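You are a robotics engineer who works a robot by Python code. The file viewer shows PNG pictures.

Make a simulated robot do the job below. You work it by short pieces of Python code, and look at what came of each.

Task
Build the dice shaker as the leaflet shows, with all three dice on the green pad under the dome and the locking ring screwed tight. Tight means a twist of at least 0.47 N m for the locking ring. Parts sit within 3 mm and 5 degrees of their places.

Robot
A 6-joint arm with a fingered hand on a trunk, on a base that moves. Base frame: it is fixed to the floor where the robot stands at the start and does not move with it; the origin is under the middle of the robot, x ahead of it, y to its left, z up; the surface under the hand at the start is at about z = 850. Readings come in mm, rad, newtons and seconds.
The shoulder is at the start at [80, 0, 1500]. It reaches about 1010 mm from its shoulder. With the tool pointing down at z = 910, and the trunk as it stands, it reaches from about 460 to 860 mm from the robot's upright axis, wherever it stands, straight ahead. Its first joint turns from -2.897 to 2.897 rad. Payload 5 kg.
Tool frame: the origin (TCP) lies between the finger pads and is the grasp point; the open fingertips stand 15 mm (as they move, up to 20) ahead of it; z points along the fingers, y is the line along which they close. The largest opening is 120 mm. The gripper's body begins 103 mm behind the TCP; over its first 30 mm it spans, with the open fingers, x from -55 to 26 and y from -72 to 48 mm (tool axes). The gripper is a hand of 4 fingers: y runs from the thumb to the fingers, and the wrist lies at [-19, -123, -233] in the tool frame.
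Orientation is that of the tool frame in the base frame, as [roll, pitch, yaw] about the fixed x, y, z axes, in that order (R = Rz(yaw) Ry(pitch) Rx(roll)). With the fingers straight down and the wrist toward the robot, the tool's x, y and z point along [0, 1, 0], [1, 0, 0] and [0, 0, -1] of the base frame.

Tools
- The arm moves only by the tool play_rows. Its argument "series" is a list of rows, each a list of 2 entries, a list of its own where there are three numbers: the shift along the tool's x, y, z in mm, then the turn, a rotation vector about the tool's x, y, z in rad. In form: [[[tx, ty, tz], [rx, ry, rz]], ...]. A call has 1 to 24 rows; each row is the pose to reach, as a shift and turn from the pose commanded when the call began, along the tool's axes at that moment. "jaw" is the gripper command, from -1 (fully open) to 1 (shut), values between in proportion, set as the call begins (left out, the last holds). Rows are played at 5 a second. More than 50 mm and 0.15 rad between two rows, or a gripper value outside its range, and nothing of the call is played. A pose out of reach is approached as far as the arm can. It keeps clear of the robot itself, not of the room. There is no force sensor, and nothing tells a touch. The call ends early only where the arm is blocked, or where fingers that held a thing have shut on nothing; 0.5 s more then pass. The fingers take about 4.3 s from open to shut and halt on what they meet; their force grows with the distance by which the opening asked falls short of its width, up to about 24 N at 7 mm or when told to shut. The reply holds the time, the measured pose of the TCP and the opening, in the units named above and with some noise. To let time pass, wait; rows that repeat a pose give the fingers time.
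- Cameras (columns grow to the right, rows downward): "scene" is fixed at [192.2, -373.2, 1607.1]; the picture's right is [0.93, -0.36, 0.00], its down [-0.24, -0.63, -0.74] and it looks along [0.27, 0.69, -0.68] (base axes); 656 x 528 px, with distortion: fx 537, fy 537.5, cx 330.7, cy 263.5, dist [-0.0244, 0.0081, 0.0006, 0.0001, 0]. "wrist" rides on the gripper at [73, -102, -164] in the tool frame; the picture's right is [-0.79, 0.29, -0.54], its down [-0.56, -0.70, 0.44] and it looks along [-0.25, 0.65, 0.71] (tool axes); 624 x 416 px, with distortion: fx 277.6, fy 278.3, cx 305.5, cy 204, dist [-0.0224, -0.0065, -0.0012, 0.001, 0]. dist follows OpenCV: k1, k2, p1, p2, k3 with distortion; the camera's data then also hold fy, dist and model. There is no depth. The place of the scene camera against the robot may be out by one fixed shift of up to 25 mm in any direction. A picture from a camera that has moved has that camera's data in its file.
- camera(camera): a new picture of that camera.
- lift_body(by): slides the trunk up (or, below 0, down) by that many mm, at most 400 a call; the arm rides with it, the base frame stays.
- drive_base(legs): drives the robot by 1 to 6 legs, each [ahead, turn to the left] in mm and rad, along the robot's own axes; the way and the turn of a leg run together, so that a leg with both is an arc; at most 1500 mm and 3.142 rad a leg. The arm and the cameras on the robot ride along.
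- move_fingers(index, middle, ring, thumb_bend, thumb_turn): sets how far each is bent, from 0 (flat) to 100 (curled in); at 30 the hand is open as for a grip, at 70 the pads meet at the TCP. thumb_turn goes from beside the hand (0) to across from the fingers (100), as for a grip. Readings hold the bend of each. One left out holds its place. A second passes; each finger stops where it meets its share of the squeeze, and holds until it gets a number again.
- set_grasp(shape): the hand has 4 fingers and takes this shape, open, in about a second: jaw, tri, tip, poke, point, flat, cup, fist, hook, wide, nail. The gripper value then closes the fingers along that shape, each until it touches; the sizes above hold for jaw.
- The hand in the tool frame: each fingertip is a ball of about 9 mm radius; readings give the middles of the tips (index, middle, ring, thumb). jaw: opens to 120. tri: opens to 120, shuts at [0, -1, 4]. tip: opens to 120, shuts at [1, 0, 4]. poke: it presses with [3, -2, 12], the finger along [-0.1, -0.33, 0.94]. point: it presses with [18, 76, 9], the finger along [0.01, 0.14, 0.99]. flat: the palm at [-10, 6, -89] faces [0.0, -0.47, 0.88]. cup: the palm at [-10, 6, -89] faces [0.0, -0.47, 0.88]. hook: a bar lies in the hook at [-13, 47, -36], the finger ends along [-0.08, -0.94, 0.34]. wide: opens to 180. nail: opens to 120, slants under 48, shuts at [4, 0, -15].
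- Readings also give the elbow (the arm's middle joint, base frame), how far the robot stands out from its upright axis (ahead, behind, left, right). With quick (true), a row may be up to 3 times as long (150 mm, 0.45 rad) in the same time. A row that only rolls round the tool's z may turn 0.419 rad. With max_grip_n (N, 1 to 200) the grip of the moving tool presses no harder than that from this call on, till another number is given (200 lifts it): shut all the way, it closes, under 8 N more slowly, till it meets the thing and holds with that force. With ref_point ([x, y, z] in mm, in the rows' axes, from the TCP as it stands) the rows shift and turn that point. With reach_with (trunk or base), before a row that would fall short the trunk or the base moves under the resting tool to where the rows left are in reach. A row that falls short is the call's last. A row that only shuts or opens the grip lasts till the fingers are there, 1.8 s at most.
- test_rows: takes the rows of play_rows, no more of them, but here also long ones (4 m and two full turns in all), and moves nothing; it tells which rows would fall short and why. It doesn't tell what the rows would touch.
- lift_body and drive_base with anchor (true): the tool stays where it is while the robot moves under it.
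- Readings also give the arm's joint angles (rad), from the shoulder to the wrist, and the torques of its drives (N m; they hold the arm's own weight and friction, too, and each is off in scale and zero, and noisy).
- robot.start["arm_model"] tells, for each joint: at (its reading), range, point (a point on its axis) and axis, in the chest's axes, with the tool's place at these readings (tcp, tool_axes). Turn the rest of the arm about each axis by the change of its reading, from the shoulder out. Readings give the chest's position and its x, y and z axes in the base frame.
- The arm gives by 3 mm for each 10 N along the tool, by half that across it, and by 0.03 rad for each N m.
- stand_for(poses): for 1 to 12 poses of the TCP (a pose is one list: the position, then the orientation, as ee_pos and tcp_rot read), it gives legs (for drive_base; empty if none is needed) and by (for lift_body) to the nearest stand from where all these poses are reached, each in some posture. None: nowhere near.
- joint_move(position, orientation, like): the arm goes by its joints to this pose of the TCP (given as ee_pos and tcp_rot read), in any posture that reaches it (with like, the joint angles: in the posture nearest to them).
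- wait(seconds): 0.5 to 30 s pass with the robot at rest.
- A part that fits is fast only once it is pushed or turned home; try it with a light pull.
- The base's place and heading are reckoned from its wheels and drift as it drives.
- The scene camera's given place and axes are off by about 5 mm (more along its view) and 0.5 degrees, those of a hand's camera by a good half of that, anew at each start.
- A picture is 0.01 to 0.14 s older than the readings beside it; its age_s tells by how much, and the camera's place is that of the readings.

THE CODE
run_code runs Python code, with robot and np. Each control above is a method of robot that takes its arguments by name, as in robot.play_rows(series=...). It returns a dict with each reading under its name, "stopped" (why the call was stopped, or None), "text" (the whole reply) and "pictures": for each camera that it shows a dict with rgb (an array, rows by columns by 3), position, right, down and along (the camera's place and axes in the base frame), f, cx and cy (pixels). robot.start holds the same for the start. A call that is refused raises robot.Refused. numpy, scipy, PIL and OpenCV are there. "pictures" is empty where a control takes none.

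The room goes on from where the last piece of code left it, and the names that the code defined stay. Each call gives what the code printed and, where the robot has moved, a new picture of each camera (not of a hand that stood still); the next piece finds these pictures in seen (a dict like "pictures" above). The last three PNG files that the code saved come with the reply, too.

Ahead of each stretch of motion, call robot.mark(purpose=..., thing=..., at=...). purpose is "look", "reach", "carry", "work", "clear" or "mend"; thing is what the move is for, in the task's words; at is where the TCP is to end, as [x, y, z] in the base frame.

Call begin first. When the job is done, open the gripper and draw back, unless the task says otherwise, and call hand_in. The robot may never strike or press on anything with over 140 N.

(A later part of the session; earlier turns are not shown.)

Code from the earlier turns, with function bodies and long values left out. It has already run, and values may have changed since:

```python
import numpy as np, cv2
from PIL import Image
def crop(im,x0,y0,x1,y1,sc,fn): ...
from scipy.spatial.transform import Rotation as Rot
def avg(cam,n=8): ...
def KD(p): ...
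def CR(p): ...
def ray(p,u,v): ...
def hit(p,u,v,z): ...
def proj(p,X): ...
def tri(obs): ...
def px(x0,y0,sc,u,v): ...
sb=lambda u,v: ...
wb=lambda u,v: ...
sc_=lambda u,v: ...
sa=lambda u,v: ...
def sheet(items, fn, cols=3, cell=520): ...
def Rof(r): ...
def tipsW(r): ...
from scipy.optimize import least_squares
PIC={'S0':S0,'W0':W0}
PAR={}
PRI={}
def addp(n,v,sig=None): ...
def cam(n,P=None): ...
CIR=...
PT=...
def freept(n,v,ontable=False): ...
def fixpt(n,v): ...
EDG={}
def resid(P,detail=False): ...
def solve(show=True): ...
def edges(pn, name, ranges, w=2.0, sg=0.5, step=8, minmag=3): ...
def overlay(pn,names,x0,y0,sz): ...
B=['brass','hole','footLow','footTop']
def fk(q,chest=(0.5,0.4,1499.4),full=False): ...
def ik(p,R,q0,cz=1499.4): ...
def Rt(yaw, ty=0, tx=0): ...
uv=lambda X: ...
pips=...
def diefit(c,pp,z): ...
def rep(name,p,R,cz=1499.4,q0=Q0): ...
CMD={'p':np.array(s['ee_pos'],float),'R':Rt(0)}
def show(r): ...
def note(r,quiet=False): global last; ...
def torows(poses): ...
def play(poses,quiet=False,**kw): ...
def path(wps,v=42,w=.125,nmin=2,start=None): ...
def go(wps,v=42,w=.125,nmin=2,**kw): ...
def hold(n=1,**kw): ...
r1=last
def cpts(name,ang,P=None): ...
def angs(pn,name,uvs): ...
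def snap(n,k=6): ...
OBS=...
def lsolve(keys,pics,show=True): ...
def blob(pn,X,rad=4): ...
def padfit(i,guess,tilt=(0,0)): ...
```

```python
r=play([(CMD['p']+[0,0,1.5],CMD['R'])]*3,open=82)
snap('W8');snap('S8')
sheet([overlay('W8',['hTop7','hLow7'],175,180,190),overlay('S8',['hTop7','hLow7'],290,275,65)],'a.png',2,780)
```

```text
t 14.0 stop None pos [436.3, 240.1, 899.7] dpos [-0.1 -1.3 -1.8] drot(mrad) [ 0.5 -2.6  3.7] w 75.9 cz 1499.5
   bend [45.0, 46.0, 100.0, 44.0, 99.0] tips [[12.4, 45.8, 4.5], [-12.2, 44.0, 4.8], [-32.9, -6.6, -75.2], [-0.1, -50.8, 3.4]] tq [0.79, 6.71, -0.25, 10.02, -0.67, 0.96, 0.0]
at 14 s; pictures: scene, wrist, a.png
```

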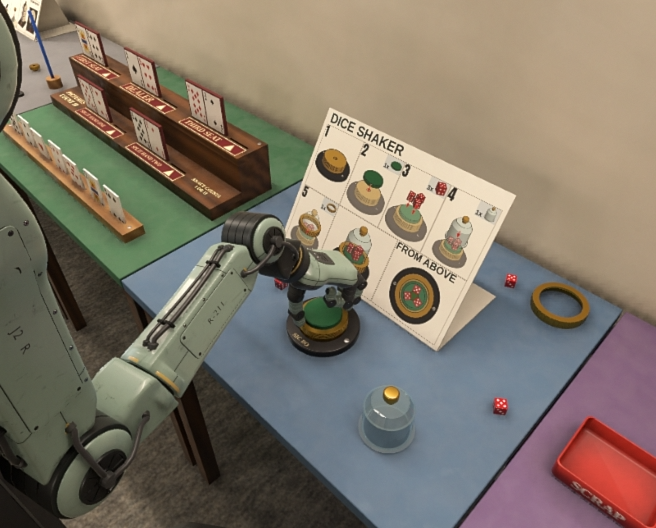

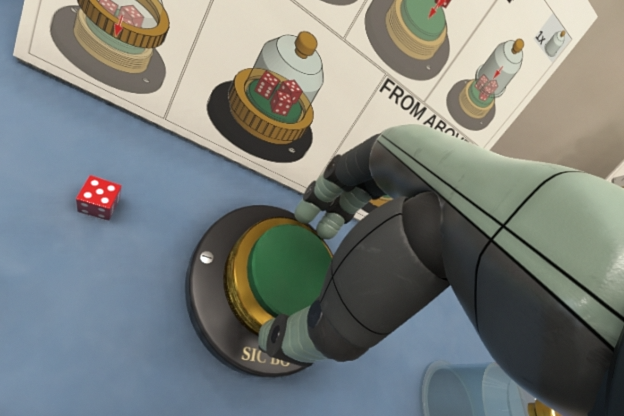

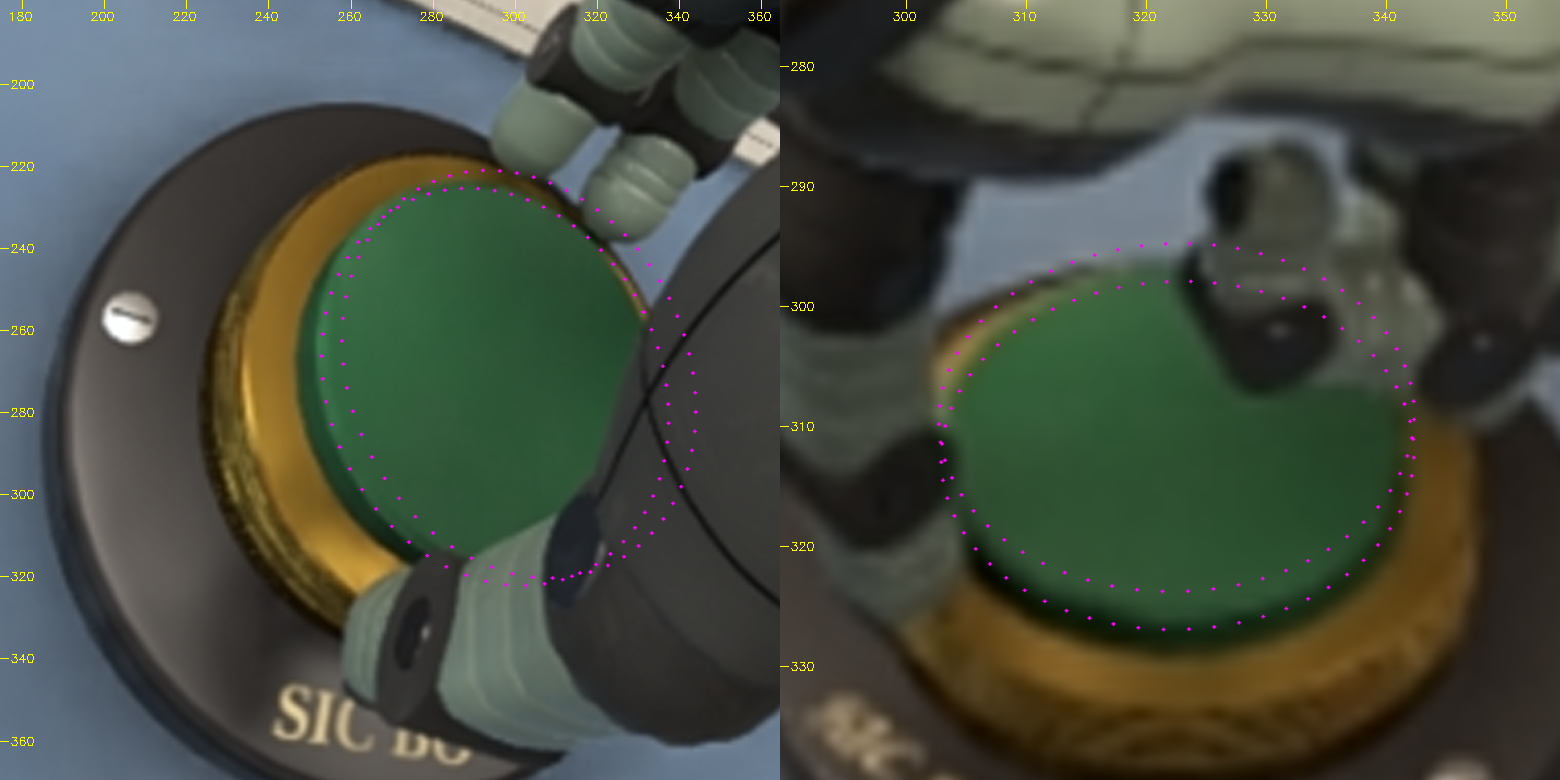

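```python
PAR['eW8']=PAR['eW7'].copy()
padfit(8,[435.3,240.1,895])
print(PAR['zt']+PAR['hB']+PAR['tP'])
```

```text
eW8 [1.942, 0.204, -0.68, 0.0, -0.001, -0.001] +- [0.58, 0.515, 0.474, 0.002, 0.003, 0.002]
hp8 [434.446, 238.444, 898.906] +- [0.396, 0.253, 0.436]
ht8 [-0.011, 0.061] +- [0.012, 0.012]
{('W8', 'd1c'): [-0.19, -0.0], ('W8', 'footLow'): [-0.02, 0.19, 12.0], ('W8', 'footTop'): [0.02, 0.04, 5.0], ('W8', 'hTop8'): [0.12, 0.47, 9.0], ('W8', 'hLow8'): [-0.13, 0.69, 5.0], ('S8', 'hTop8'): [-0.04, 0.38, 17.0], ('S8', 'hLow8'): [0.16, 0.15, 15.0], ('W8', 'brass'): [0.07, 0.69, 9.0]}
[894.52]
at 14 s; pictures: a.png
```

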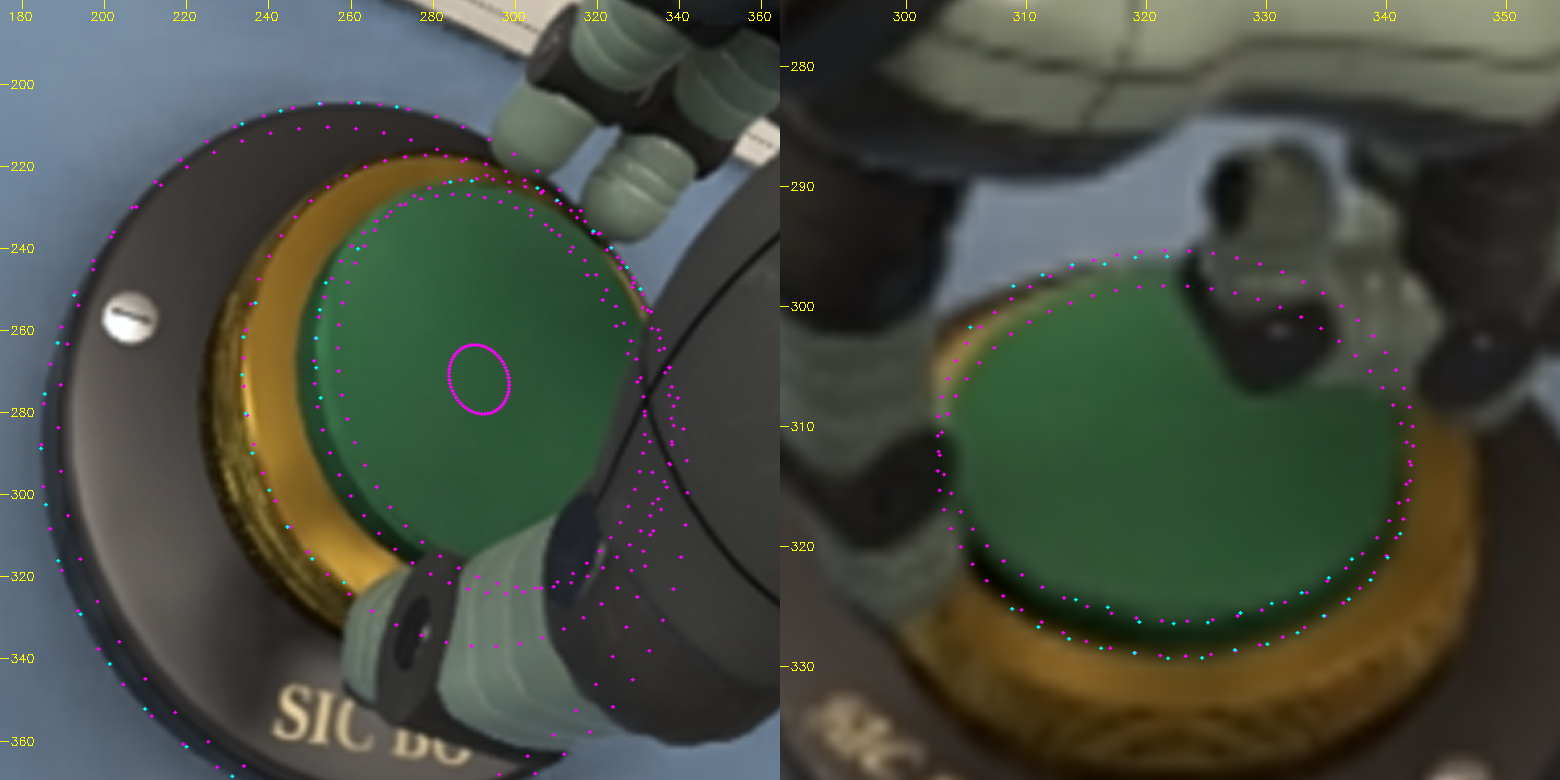

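```python
def edgesC(pn,name,ranges,fn,w=2,sg=.5,step=8,minmag=1):
    f=PIC[pn]['flt'];g=fn(f);PIC[pn]['flt']=np.dstack([g,0*g,0*g])
    try: edges(pn,name,ranges,w,sg,step,minmag)
    finally: PIC[pn]['flt']=f
green=lambda f:100*np.clip((f[...,1]-np.maximum(f[...,0],f[...,2]))/(f.sum(2)+30),-.1,.1)
PAR['hp8'][:]=[435.3,240.1,894.5];PAR['ht8'][:]=0
o0=[overlay('W8',['hTop8','hLow8'],215,205,140)]
for it in range(2):
    edgesC('W8','hTop8',[(-175,-95)],green,2.5);edgesC('W8','hLow8',[(-70,20)],green,2.5)
    edgesC('S8','hTop8',[(-178,-105)],green,2);edgesC('S8','hLow8',[(-50,80)],green,2)
    lsolve(['hp8','ht8'],['W8','S8'],it==1)
sheet(o0+[overlay('W8',['hTop8','hLow8'],215,205,140),overlay('S8',['hTop8','hLow8'],290,280,65)],'a.png')
```

```text
hp8 [435.161, 240.428, 895.746] +- [0.243, 0.139, 0.326]
ht8 [-0.006, -0.032] +- [0.009, 0.012]
{('W8', 'd1c'): [-0.19, -0.0], ('W8', 'footLow'): [-0.02, 0.19, 12.0], ('W8', 'footTop'): [0.02, 0.04, 5.0], ('W8', 'hTop8'): [-0.12, 0.61, 11.0], ('W8', 'hLow8'): [-0.01, 0.17, 12.0], ('S8', 'hTop8'): [-0.09, 0.29, 10.0], ('S8', 'hLow8'): [-0.17, 0.24, 17.0], ('W8', 'brass'): [0.07, 0.69, 9.0]}
at 14 s; pictures: a.png
```

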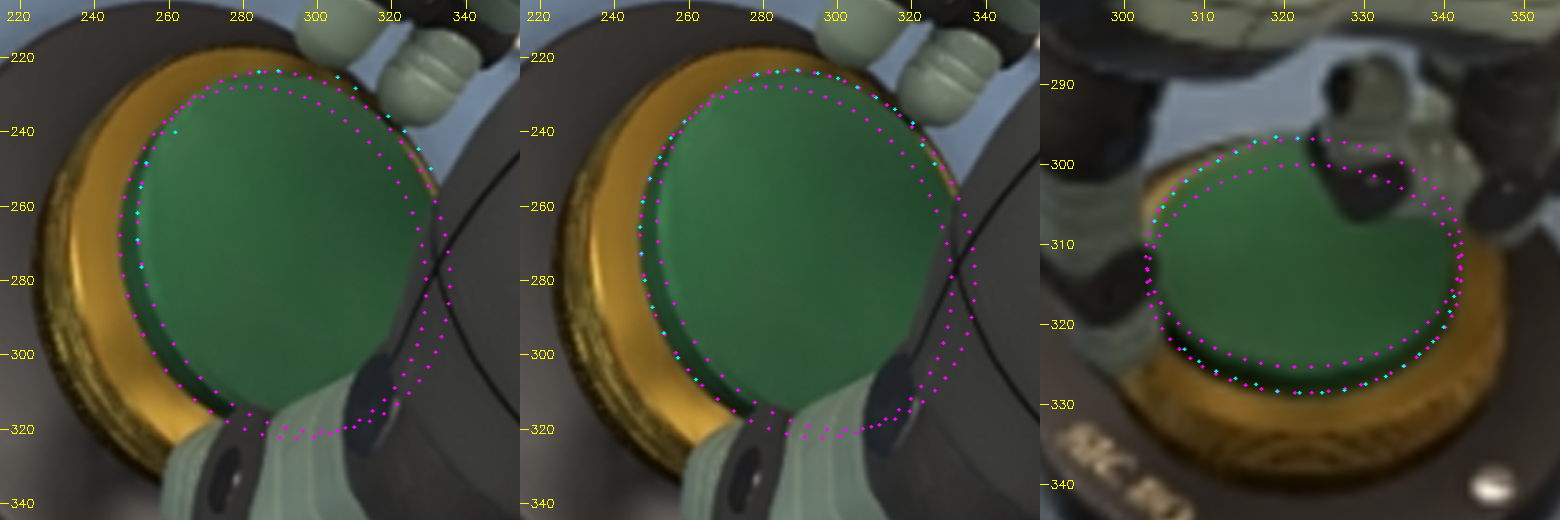

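```python
robot.mark(purpose='work',thing='green pad',at=[436,240,907])
p0=CMD['p'].copy()
r=go([(p0+[0,0,14],None)],v=12,quiet=True)
r=play([(p0+[0,0,z],CMD['R']) for z in(16,16.5,16,15,13.5,11.5,9,6,3,0)],open=44)
snap('W9');snap('S9')
sheet([overlay('W9',['hTop8','hLow8'],175,180,190),overlay('S9',['hTop8','hLow8'],290,275,65)],'a.png',2,780)
```

```text
t 17.4 stop None pos [436.6, 241.7, 911.3] dpos [0.2 0.3 9.8] drot(mrad) [7.7 8.1 4.7] w 44.5 cz 1500.3
   bend [55.0, 56.0, 95.0, 55.0, 100.0] tips [[10.8, 31.2, 4.9], [-10.9, 30.3, 4.5], [-32.4, -9.0, -66.3], [-1.0, -30.9, 2.9]] tq [-0.06, -2.98, -1.07, -0.55, 0.27, -1.37, -0.26]
at 17 s; pictures: scene, wrist, a.png
```

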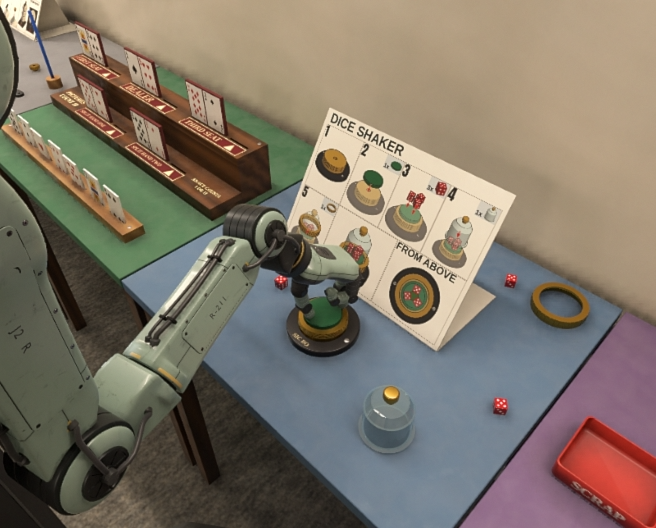

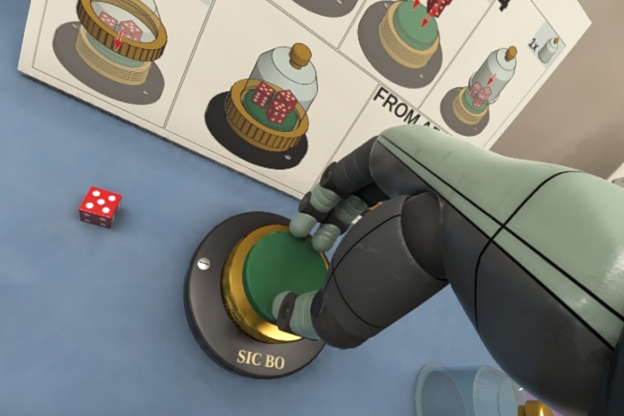

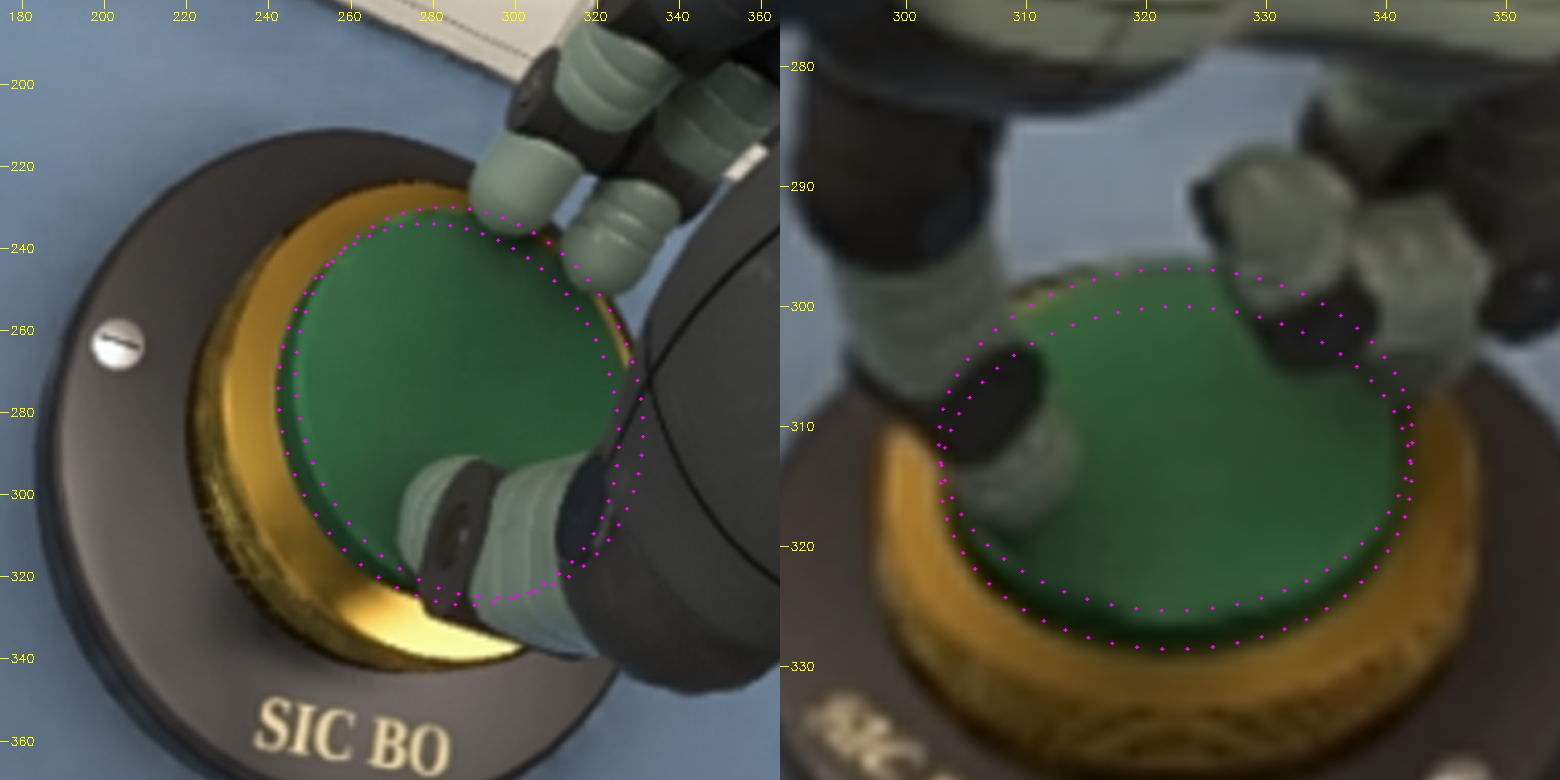

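```python
def basefit(W,die=True,rl=(-45,45),rt=(-115,-80),rb=(-40,25),show=False):
    if die: OBS.append((W,'d1c',blob(W,PAR['d1c'],4.5),.3))
    for it in range(3):
        w=3 if it==0 else 1.3
        edges(W,'footLow',[rl],w);edges(W,'footTop',[rt],w)
        if it and rb: edges(W,'brass',[rb],1.5)
        lsolve(['e'+W],[W],show and it==2)
basefit('W9')
addp('hp9',[435.3,240.1,895]);addp('ht9',[0,0],.003)
CIR['hTop9']=lambda P:(P['hp9'][:2],P['hp9'][2],P['rP'],P['ht9']);CIR['hLow9']=lambda P:(P['hp9'][:2],P['hp9'][2]-P['tP'],P['rP'],P['ht9'])
for it in range(2):
    edgesC('W9','hTop9',[(-115,-92),(-178,-165)],green,2.5);edgesC('W9','hLow9',[(-70,30)],green,2.5)
    edgesC('S9','hTop9',[(-178,-135)],green,2);edgesC('S9','hLow9',[(-50,80)],green,2)
    lsolve(['hp9','ht9'],['W9','S9'],it==1)
PRI['ht8']=(np.zeros(2),np.array(.003));lsolve(['hp8','ht8'],['W8','S8'])
CT=np.array([73.5,-102.3,-164.6]);RC=Rof(r1).T@CR(PIC['W1'])
def tcpcam(n):
    p=PIC[n];e=PAR['e'+n];R=CR(p);R2=R@Rot.from_rotvec(e[3:]).as_matrix()@RC.T
    return p['position']+R@e[:3]-R2@CT
for n in('W4','W5','W6','W7','W8','W9'):print(n,tcpcam(n))
for n in('S8','S9'):print(PIC[n]['flt'][322:334,321:325,1].mean(1),PIC[n]['flt'][322:334,321:325,0].mean(1))
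sheet([overlay('W9',['hTop9','hLow9','brass'],215,215,130),(PIC['W9']['rgb'],215,215,130)],'a.png',2,780)
```

```text
hp9 [434.774, 240.321, 896.085] +- [0.243, 0.14, 0.379]
ht9 [-0.002, -0.001] +- [0.004, 0.003]
{('W9', 'd1c'): [-0.16, -0.04], ('W9', 'footLow'): [-0.16, 0.26, 12.0], ('W9', 'footTop'): [0.18, 0.11, 5.0], ('W9', 'brass'): [0.31, 0.49, 9.0], ('W9', 'hTop9'): [-0.6, 0.48, 5.0], ('W9', 'hLow9'): [-0.04, 0.14, 13.0], ('S9', 'hTop9'): [-0.44, 0.35, 6.0], ('S9', 'hLow9'): [-0.26, 0.15, 17.0]}
hp8 [434.957, 240.322, 895.736] +- [0.248, 0.13, 0.357]
ht8 [-0.001, -0.002] +- [0.003, 0.004]
{('W8', 'd1c'): [-0.19, -0.0], ('W8', 'footLow'): [-0.02, 0.19, 12.0], ('W8', 'footTop'): [0.02, 0.04, 5.0], ('W8', 'hTop8'): [-0.15, 0.53, 11.0], ('W8', 'hLow8'): [-0.02, 0.14, 12.0], ('S8', 'hTop8'): [-0.36, 0.25, 10.0], ('S8', 'hLow8'): [-0.39, 0.2, 17.0], ('W8', 'brass'): [0.07, 0.69, 9.0]}
W4 [438.53 238.98 928.2 ]
W5 [436.05 240.98 917.99]
W6 [436.57 241.29 904.55]
W7 [437.22 239.92 902.69]
W8 [437.   239.62 902.11]
W9 [438.23 241.1  912.24]
[83.46 83.42 83.71 77.96 67.5  39.96 34.88 47.38 74.46 74.88 74.5  73.04] [ 47.79  48.33  49.54  45.42  39.04  18.71  24.21  50.83  91.42  99.62
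 101.5   99.12]
[80.5  81.5  82.33 82.12 73.5  36.67 29.58 41.88 67.25 68.25 67.46 68.25] [46.96 47.83 48.33 49.04 44.54 16.17 19.96 45.54 82.83 90.29 91.92 92.88]
at 17 s; pictures: a.png
```

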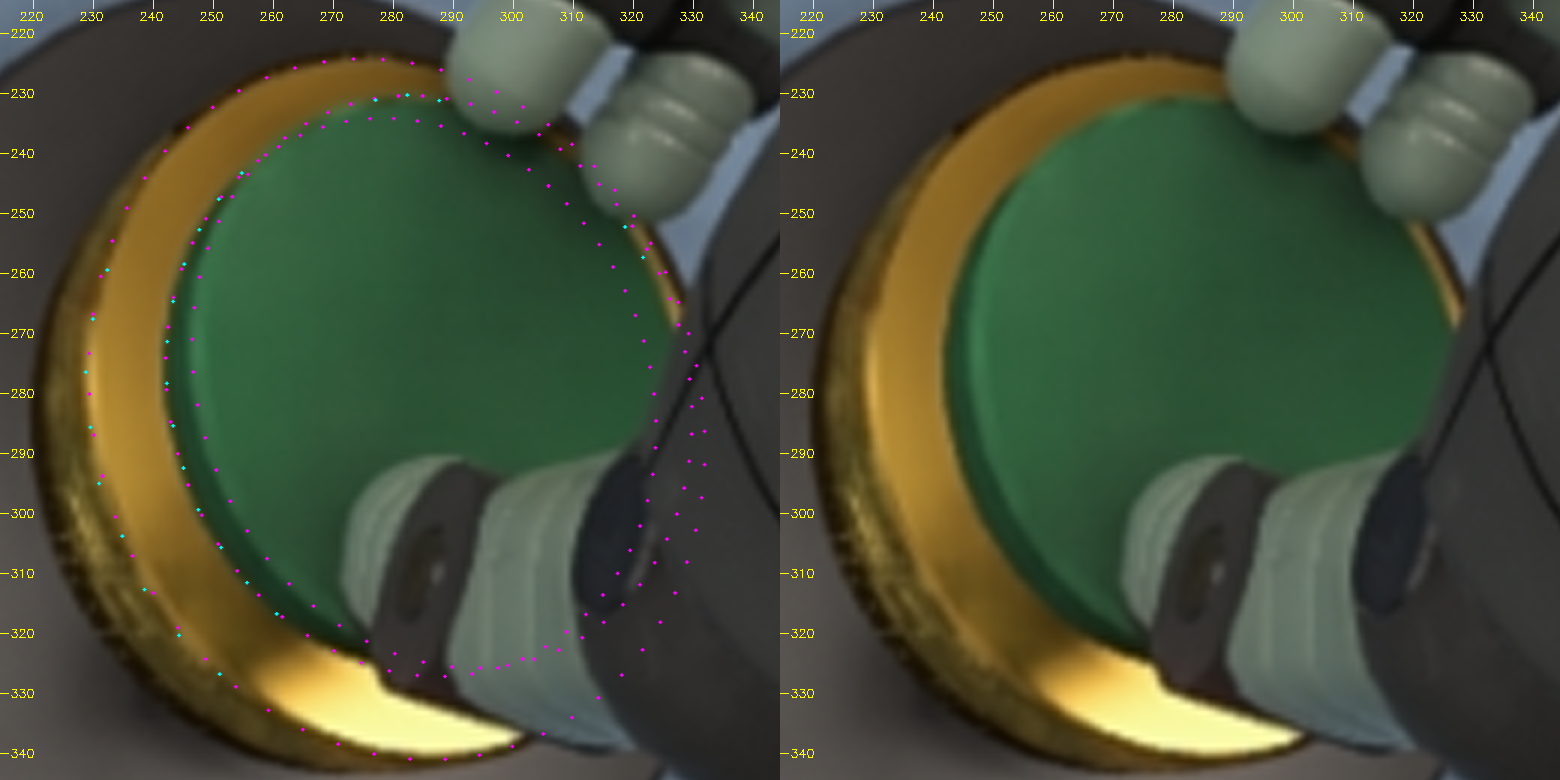

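```python
k4=400/52
pp=[px(70,188,k4,*a) for a in[(210,167),(176,106),(290,141),(245,229),(127,195)]]
print(diefit(cam('W4'),pp,868.5))
cs=np.array([hit(cam('W4'),*px(70,188,k4,*a),868.3) for a in[(144,47),(368,117),(290,294),(42,218)]]);print(cs,np.linalg.norm(cs-np.roll(cs,1,0),axis=1))
c=cam('S0')
for n,p_ in pips.items(): m,a,rr=diefit(c,p_,868.5);print(n,m,uv(m),a,rr)
# rectify the top view of the leaflet
A=hit(c,279.7,241.3,851);Bc=hit(c,437,351,851);Cc=PAR['lTR']
ex=(Bc-A)/np.linalg.norm(Bc-A);ey=Cc-Bc;ey-=ex*(ey@ex);print(np.linalg.norm(Bc-A),np.linalg.norm(ey),np.degrees(np.arctan2(ex[1],ex[0]))+90);ey/=np.linalg.norm(ey)
def leaf(pn,x0,y0,w,h,k):
    xx,yy=np.meshgrid(x0+np.arange(int(w*k))/k,y0+h-np.arange(int(h*k))/k)
    X=A+xx.reshape(-1,1)*ex+yy.reshape(-1,1)*ey;u=proj(cam(pn),X).reshape(*xx.shape,2).astype(np.float32)
    return cv2.remap(PIC[pn]['rgb'],u[...,0],u[...,1],cv2.INTER_CUBIC)
Image.fromarray(leaf('S0',275,0,125,125,8)).save('a.png')
Image.fromarray(leaf('W9',120,0,130,135,8)).save('b.png')
print('screws',PAR['scL'],hit(c,346.1,340.3,PAR['scL'][2]))
```

```text
(array([396.33, 373.05, 868.5 ]), np.float64(26.879084180983483), array([6.83, 6.77, 6.84, 6.79]))
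[[400.71 385.86 868.3 ]
 [409.29 368.79 868.3 ]
 [392.44 359.41 868.3 ]
 [383.9  377.62 868.3 ]] [18.72 19.11 19.29 20.11]
d1 [396.25 373.36 868.5 ] [513.04 182.21 868.5 ] 26.59719727487571 [7.5  7.01 7.14 6.86]
d2 [640.67 -24.81 868.5 ] [ 576.45 -280.68  868.5 ] 59.89868965537477 [6.94 6.7  7.17 6.97]
d3 [827.7  212.32 868.5 ] [ 843.13 -138.92  868.5 ] 50.521057353611056 [6.85 6.76 6.81 6.81]
424.51734167372246 303.3153676445935 23.861917521812188
screws [411.2  294.47 863.57] [459.6  186.39 863.57]
at 17 s; pictures: a.png, b.png
```

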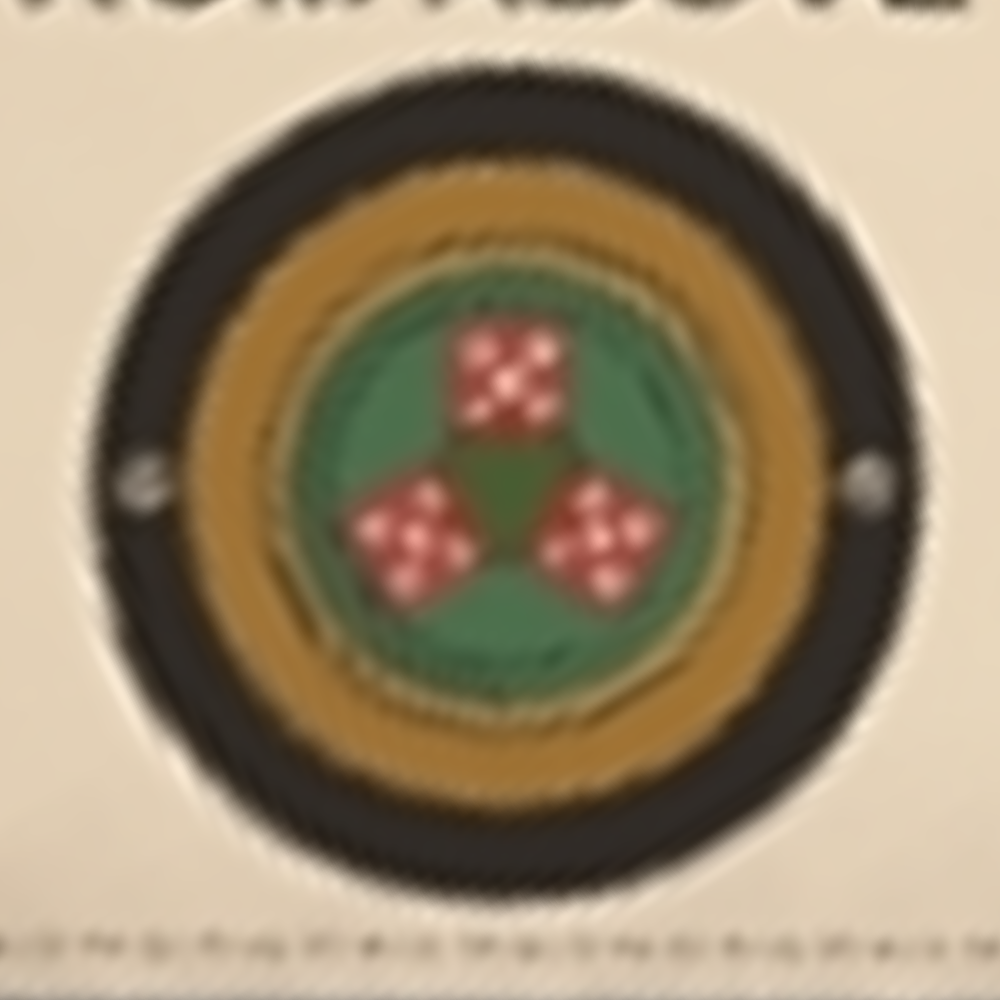

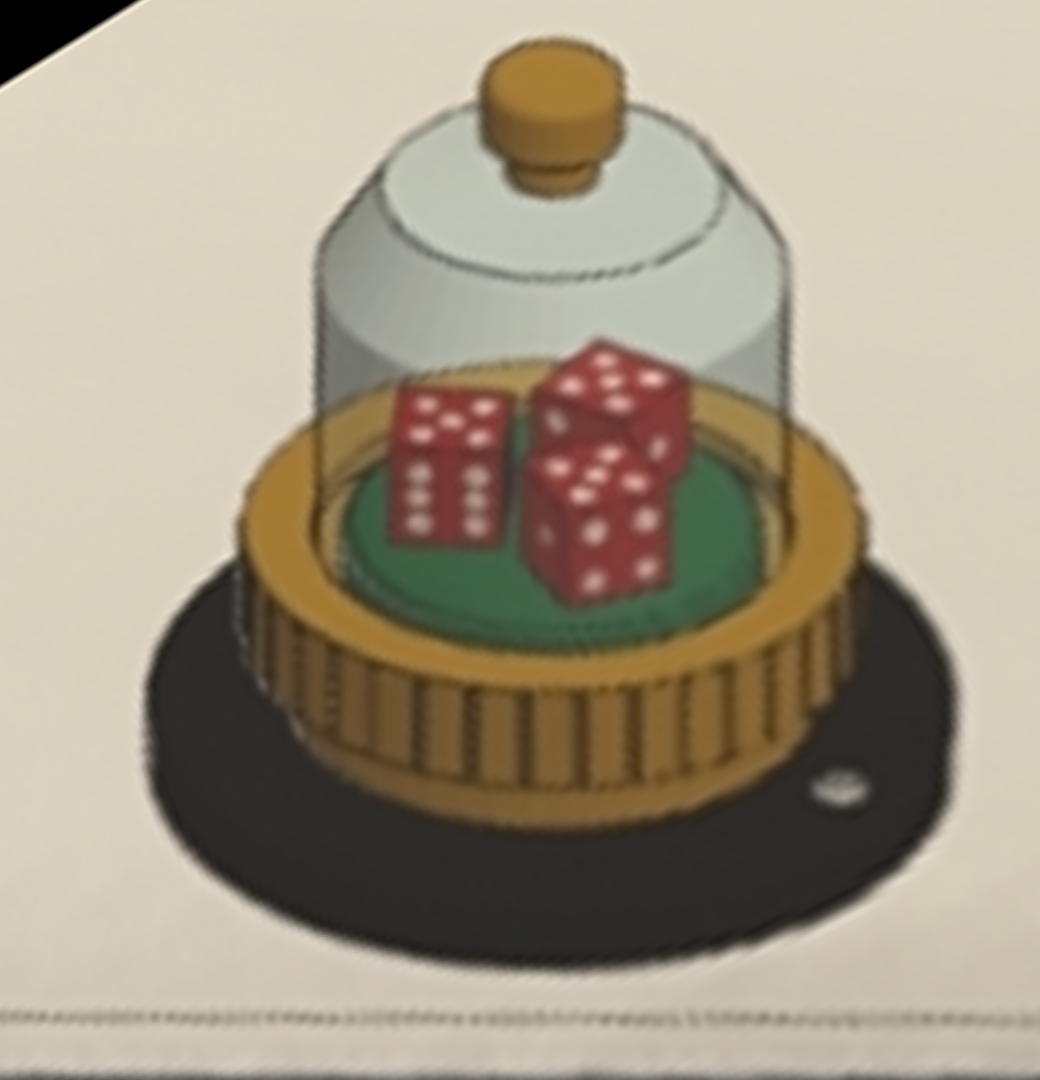

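```python
D1=np.array([396.3,373.05]);BASE=PAR['base'].copy()
robot.mark(purpose='clear',thing='green pad',at=[430,260,940])
r=go([(CMD['p']+[0,0,22],None),(CMD['p']+[-6,20,42],Rt(13))],v=30,open=90,quiet=True)
robot.mark(purpose='reach',thing='first die',at=[396.5,372.5,866])
note(robot.set_grasp(shape='tip'))
OFF=np.array([.6,-2.2,-2.2])
r=go([(np.r_[D1+[6,-22],925],Rt(24)),(np.r_[D1+[.5,-.9],895]-OFF,Rt(26.9))],v=14,open=42)
snap('W10');snap('S10');T=tipsW(r);print(T)
sheet([(PIC['W10']['rgb'],220,190,160,[(proj(cam('W10'),T),(255,255,0)),(proj(cam('W10'),PAR['d1c']),(0,255,255))]),(PIC['S10']['rgb'],235,215,100,[(proj(cam('S10'),T),(255,0,255))])],'a.png',2,750)
```

```text
t 19.6 stop None pos [429.9, 259.6, 942.2] dpos [-0.5 -1.8 -1.3] drot(mrad) [-1.8 -1.  -0.7] w 116.8 cz 1501.2
   bend [31.0, 92.0, 95.0, 30.0, 97.0] tips [[1.8, 65.7, 3.8], [-11.7, -3.8, -52.9], [-32.4, -9.0, -66.3], [0.4, -69.6, 2.5]] tq [0.55, 8.17, -1.54, 10.33, -0.78, 1.03, 0.05]
t 22.3 stop None pos [398.6, 374.1, 895.5] dpos [ 2.4  -0.25 -1.7 ] drot(mrad) [ 3.4 -2.3 -3.3] w 41.4 cz 1501.2
   bend [55.0, 93.0, 95.0, 56.0, 100.0] tips [[-0.5, 29.8, 4.9], [-12.9, -3.5, -56.4], [-33.0, -9.7, -64.6], [-0.3, -31.6, 4.5]] tq [0.69, 10.28, -0.95, 10.55, -0.85, 1.07, 0.02]
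[[425.46 387.06 890.71]
 [401.14 360.81 951.86]
 [404.62 340.04 960.  ]
 [370.52 359.64 890.89]]
at 22 s; pictures: scene, wrist, a.png
```

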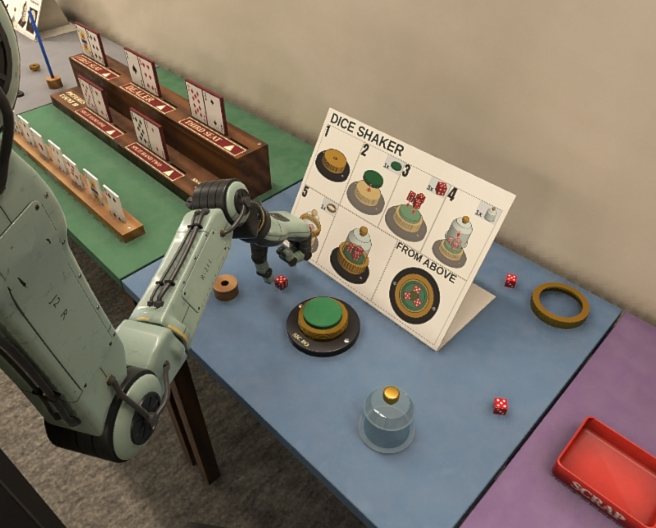

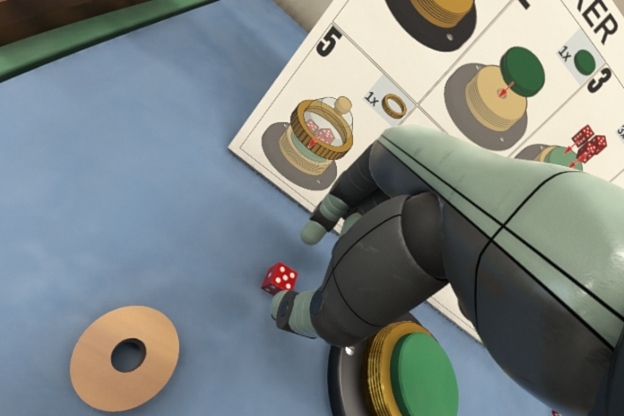

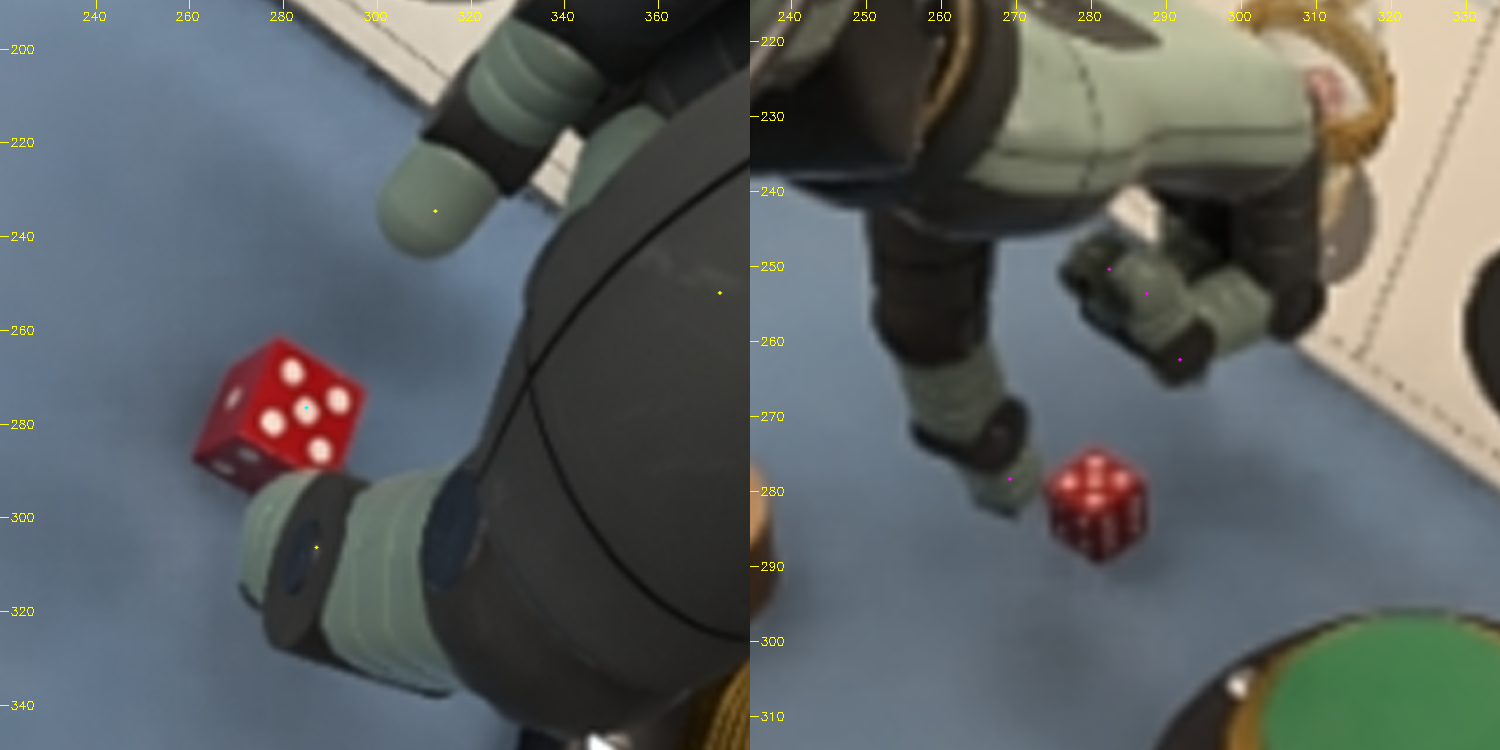

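```python
r=go([(CMD['p']+[-1.0,-.3,-28.8],None)],v=14,open=34)
print(tipsW(r)[[0,3]])
r=hold(1,jaw=1,max_grip_n=9)
snap('W11');snap('S11');T=tipsW(r);print(T[[0,3]])
def hv(i,x0,y0,extra=[]):
    T=tipsW(last);W,S='W%d'%i,'S%d'%i
    sheet([(PIC[W]['rgb'],235,200,130,[(proj(cam(W),T),(255,255,0))]+[(proj(cam(W),e),(0,255,255)) for e in extra]),(PIC[S]['rgb'],x0,y0,80,[(proj(cam(S),T),(255,0,255))]+[(proj(cam(S),e),(0,255,255)) for e in extra])],'a.png',2,750)
hv(11,240,230)
```

```text
t 23.5 stop None pos [395.4, 372.8, 867.1] dpos [ 0.2  -1.25 -1.3 ] drot(mrad) [ 2.5 -0.5 -3.3] w 36.8 cz 1501.2
   bend [58.0, 93.0, 95.0, 58.0, 100.0] tips [[1.2, 26.4, 4.1], [-11.0, -4.1, -55.3], [-33.6, -7.8, -64.9], [0.8, -26.6, 2.7]] tq [0.96, 10.0, -1.69, 11.09, -0.92, 1.11, -0.03]
[[418.45 385.75 863.04]
 [371.28 361.56 864.36]]
t 25.4 stop None pos [395.3, 372.8, 867.4] dpos [ 0.1  -1.25 -1.  ] drot(mrad) [ 3.4 -2.3 -3.3] w 18.3 cz 1501.2
   bend [65.0, 96.0, 98.0, 64.0, 100.0] tips [[1.8, 15.4, 4.9], [-10.7, -5.3, -61.4], [-33.4, -8.1, -70.9], [0.1, -18.3, 3.8]] tq [0.31, 10.89, -1.15, 10.64, -0.75, 0.98, 0.03]
[[408.26 381.35 862.56]
 [378.92 364.68 863.53]]
at 25 s; pictures: scene, wrist, a.png
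```

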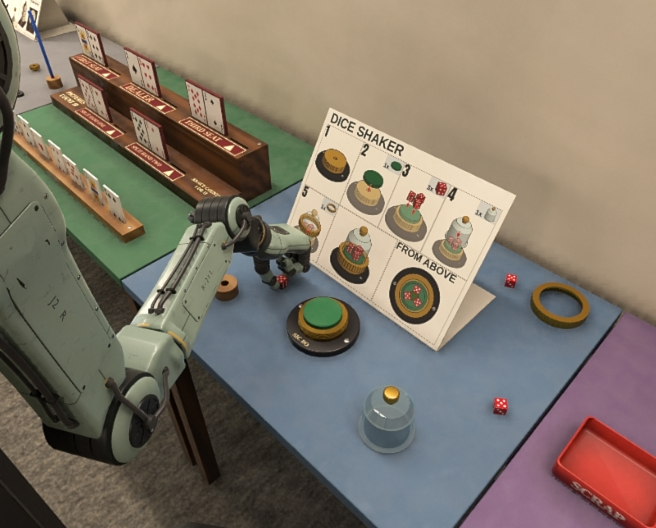

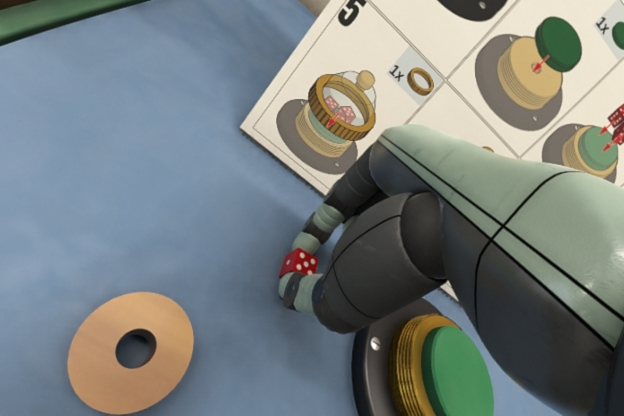

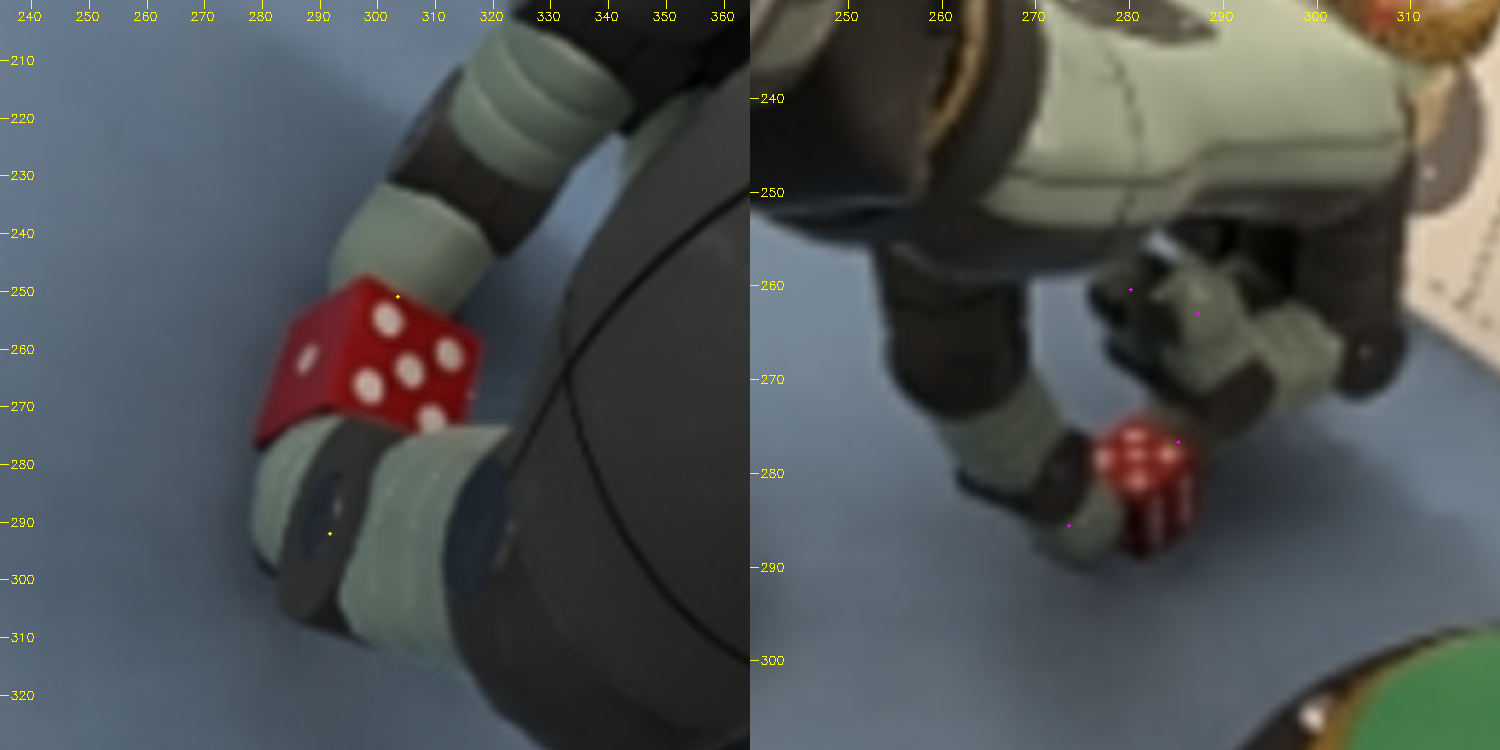

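```python
PL={n:BASE+17*np.array([np.cos(np.radians(a)),np.sin(np.radians(a))]) for n,a in(('top',24),('BL',144),('BR',264))}
robot.mark(purpose='carry',thing='first die',at=[*PL['top'].round(1).tolist(),913])
p0=CMD['p'].copy();tg=p0+np.r_[PL['top']-D1,45.5+8]
r=go([(p0+[0,0,25],None),(p0+[14,-32,68],Rt(26)),(tg+[-9,21,15],Rt(24.5)),(tg,Rt(24))],v=28)
snap('W12');snap('S12');hv(12,290,255,[np.r_[PL['top'],922.5]])
```

```text
t 27.7 stop None pos [448.1, 248.3, 922.0] dpos [-1.6   0.23  0.1 ] drot(mrad) [3.  0.7 3.3] w 17.8 cz 1501.2
   bend [65.0, 100.0, 100.0, 64.0, 100.0] tips [[2.1, 15.8, 3.8], [-10.6, -2.9, -68.9], [-33.5, -5.0, -78.4], [0.7, -16.7, 3.5]] tq [0.1, 7.59, -0.81, 11.39, -0.45, 1.13, 0.05]
at 28 s; pictures: scene, wrist, a.png
```

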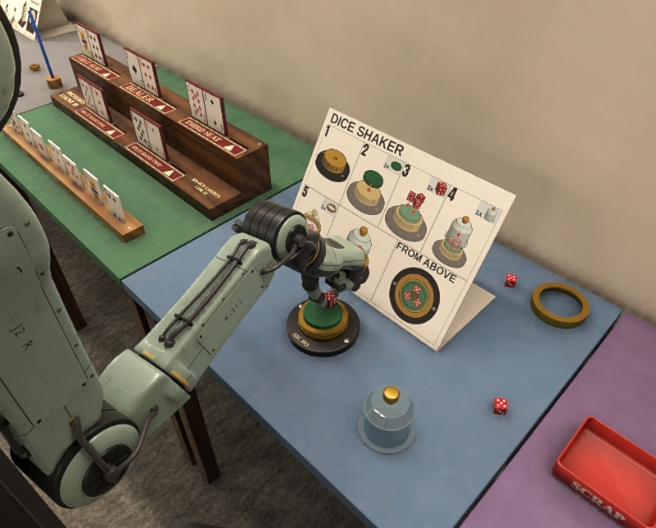

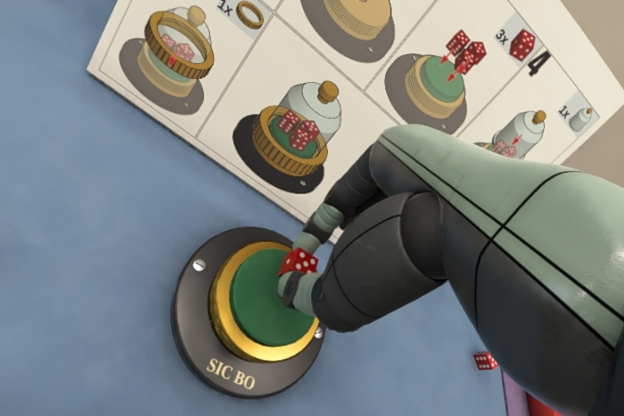

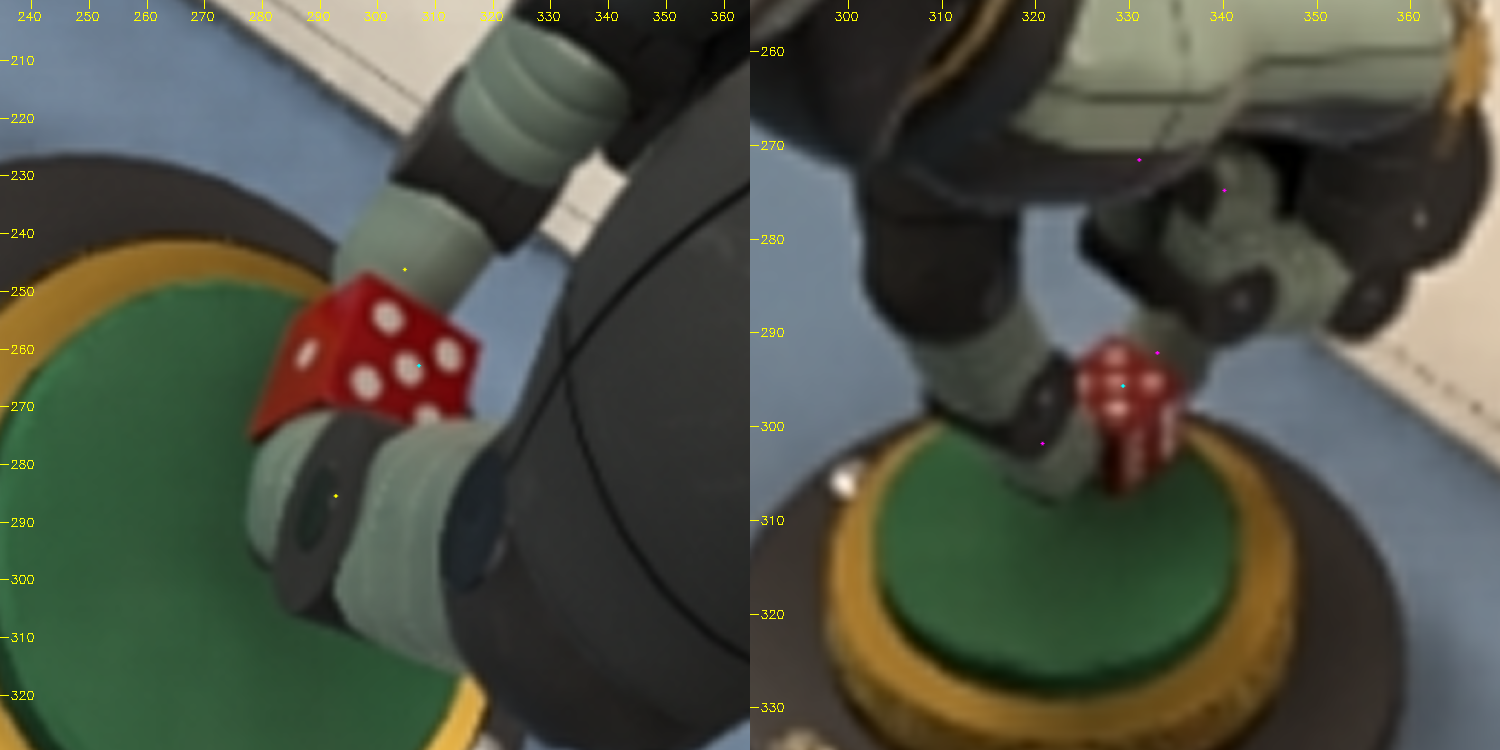

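```python
import itertools
a_=4.82;h_=9.5
PIPS=[(0,0,h_)]+[(i*a_,j*a_,h_) for i in(-1,1) for j in(-1,1)]
def dieR(x): return Rot.from_rotvec([x[3],x[4],0]).as_matrix()@Rot.from_rotvec([0,0,x[5]]).as_matrix()
def die6(obs,x0,flat=False):
    # obs: (pic, local point, uv, sigma)
    C={o[0]:cam(o[0]) for o in obs}
    def f(x):
        R=dieR(x);return np.concatenate([(proj(C[pn],x[:3]+R@np.array(l))[0]-u)/sg for pn,l,u,sg in obs]+[x[3:5]/(.002 if flat else .2),(x[:3]-x0[:3])/[30,30,.3 if flat else 30]])
    o=least_squares(f,np.array(x0,float));x=o.x
    print('die centre',x[:3],'tilt(deg about x,y)',np.degrees(x[3:5]),'yaw',np.degrees(x[5]).round(1),'rms',o.fun.std().round(2));return x
def blobuv(pn,u,rad=3):
    u=np.array(u,float);im=PIC[pn]['flt'][:,:,1]
    for _ in range(4):
        yy,xx=np.mgrid[int(u[1])-8:int(u[1])+9,int(u[0])-8:int(u[0])+9];m=(xx-u[0])**2+(yy-u[1])**2<=rad**2
        v=im[yy,xx];w=np.clip(v-(v[m].max()*.4+v[m].min()*.6),0,None)*m;u=np.array([(w*xx).sum(),(w*yy).sum()])/w.sum()
    return u
def screwobs(W):
    u=proj(cam(W),PAR['scL'])[0];im=PIC[W]['flt'].mean(2);yy,xx=np.mgrid[int(u[1])-11:int(u[1])+12,int(u[0])-11:int(u[0])+12]
    m=((im[yy,xx]>135)&((xx-u[0])**2+(yy-u[1])**2<90));pts=np.c_[xx[m],yy[m]].astype(np.float32)
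    (cx,cy),rad=cv2.minEnclosingCircle(pts);return np.array([cx,cy]),rad,u
basefit('W12',False,rl=(-45,60),rt=(-125,-80),rb=None);print(screwobs('W12'))
OBS.append(('W12','scL',screwobs('W12')[0],.6));edges('W12','footTop',[(85,120)],1.5);lsolve(['eW12'],['W12'])
hw=lambda u,v:px(235,200,750/130,u,v)
hs=lambda x0,y0,u,v:px(x0,y0,750/80,u-750,v)
W='W12'
obs=[(W,l,blobuv(W,hw(*u)),.3) for l,u in[((0,0,h_),(409,368)),((a_,a_,h_),(388,316)),((a_,-a_,h_),(448,355)),((-a_,a_,h_),(367,383)),((0,h_,0),(307,354))]]
obs+=[(W,l,hw(*u),.6) for l,u in[((h_,h_,h_),(367,269)),((h_,-h_,h_),(484,345)),((-h_,h_,-h_),(246,436)),((h_,h_,-h_),(289,312))]]
obs+=[('S12',l,hs(290,255,*u),.3) for l,u in[((0,0,h_),(1116,382)),((a_,a_,h_),(1115,356)),((a_,-a_,h_),(1151,381)),((-a_,-a_,h_),(1118,408))]]
x=die6(obs,np.r_[PL['top'],913,0,0,np.radians(24)]);print(PL['top'])
sheet([(PIC['W12']['rgb'],465,340,40,[(proj(cam('W12'),[640.7,-24.8,868.8]),(0,255,255))])],'a.png',1)
```

```text
(array([198.06, 265.06]), 5.74534273147583, array([198.56, 264.84]))
eW12 [0.7, -0.681, -1.136, 0.0, 0.002, -0.0] +- [0.752, 0.663, 0.641, 0.003, 0.003, 0.003]
{('W12', 'scL'): [0.21, -0.17], ('W12', 'footLow'): [-0.06, 0.39, 12.0], ('W12', 'footTop'): [-0.17, 0.13, 5.0]}
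die centre [449.55 247.74 914.09] tilt(deg about x,y) [1.47 1.01] yaw 25.7 rms 0.31
[450.8  247.07]
at 28 s; pictures: a.png
```

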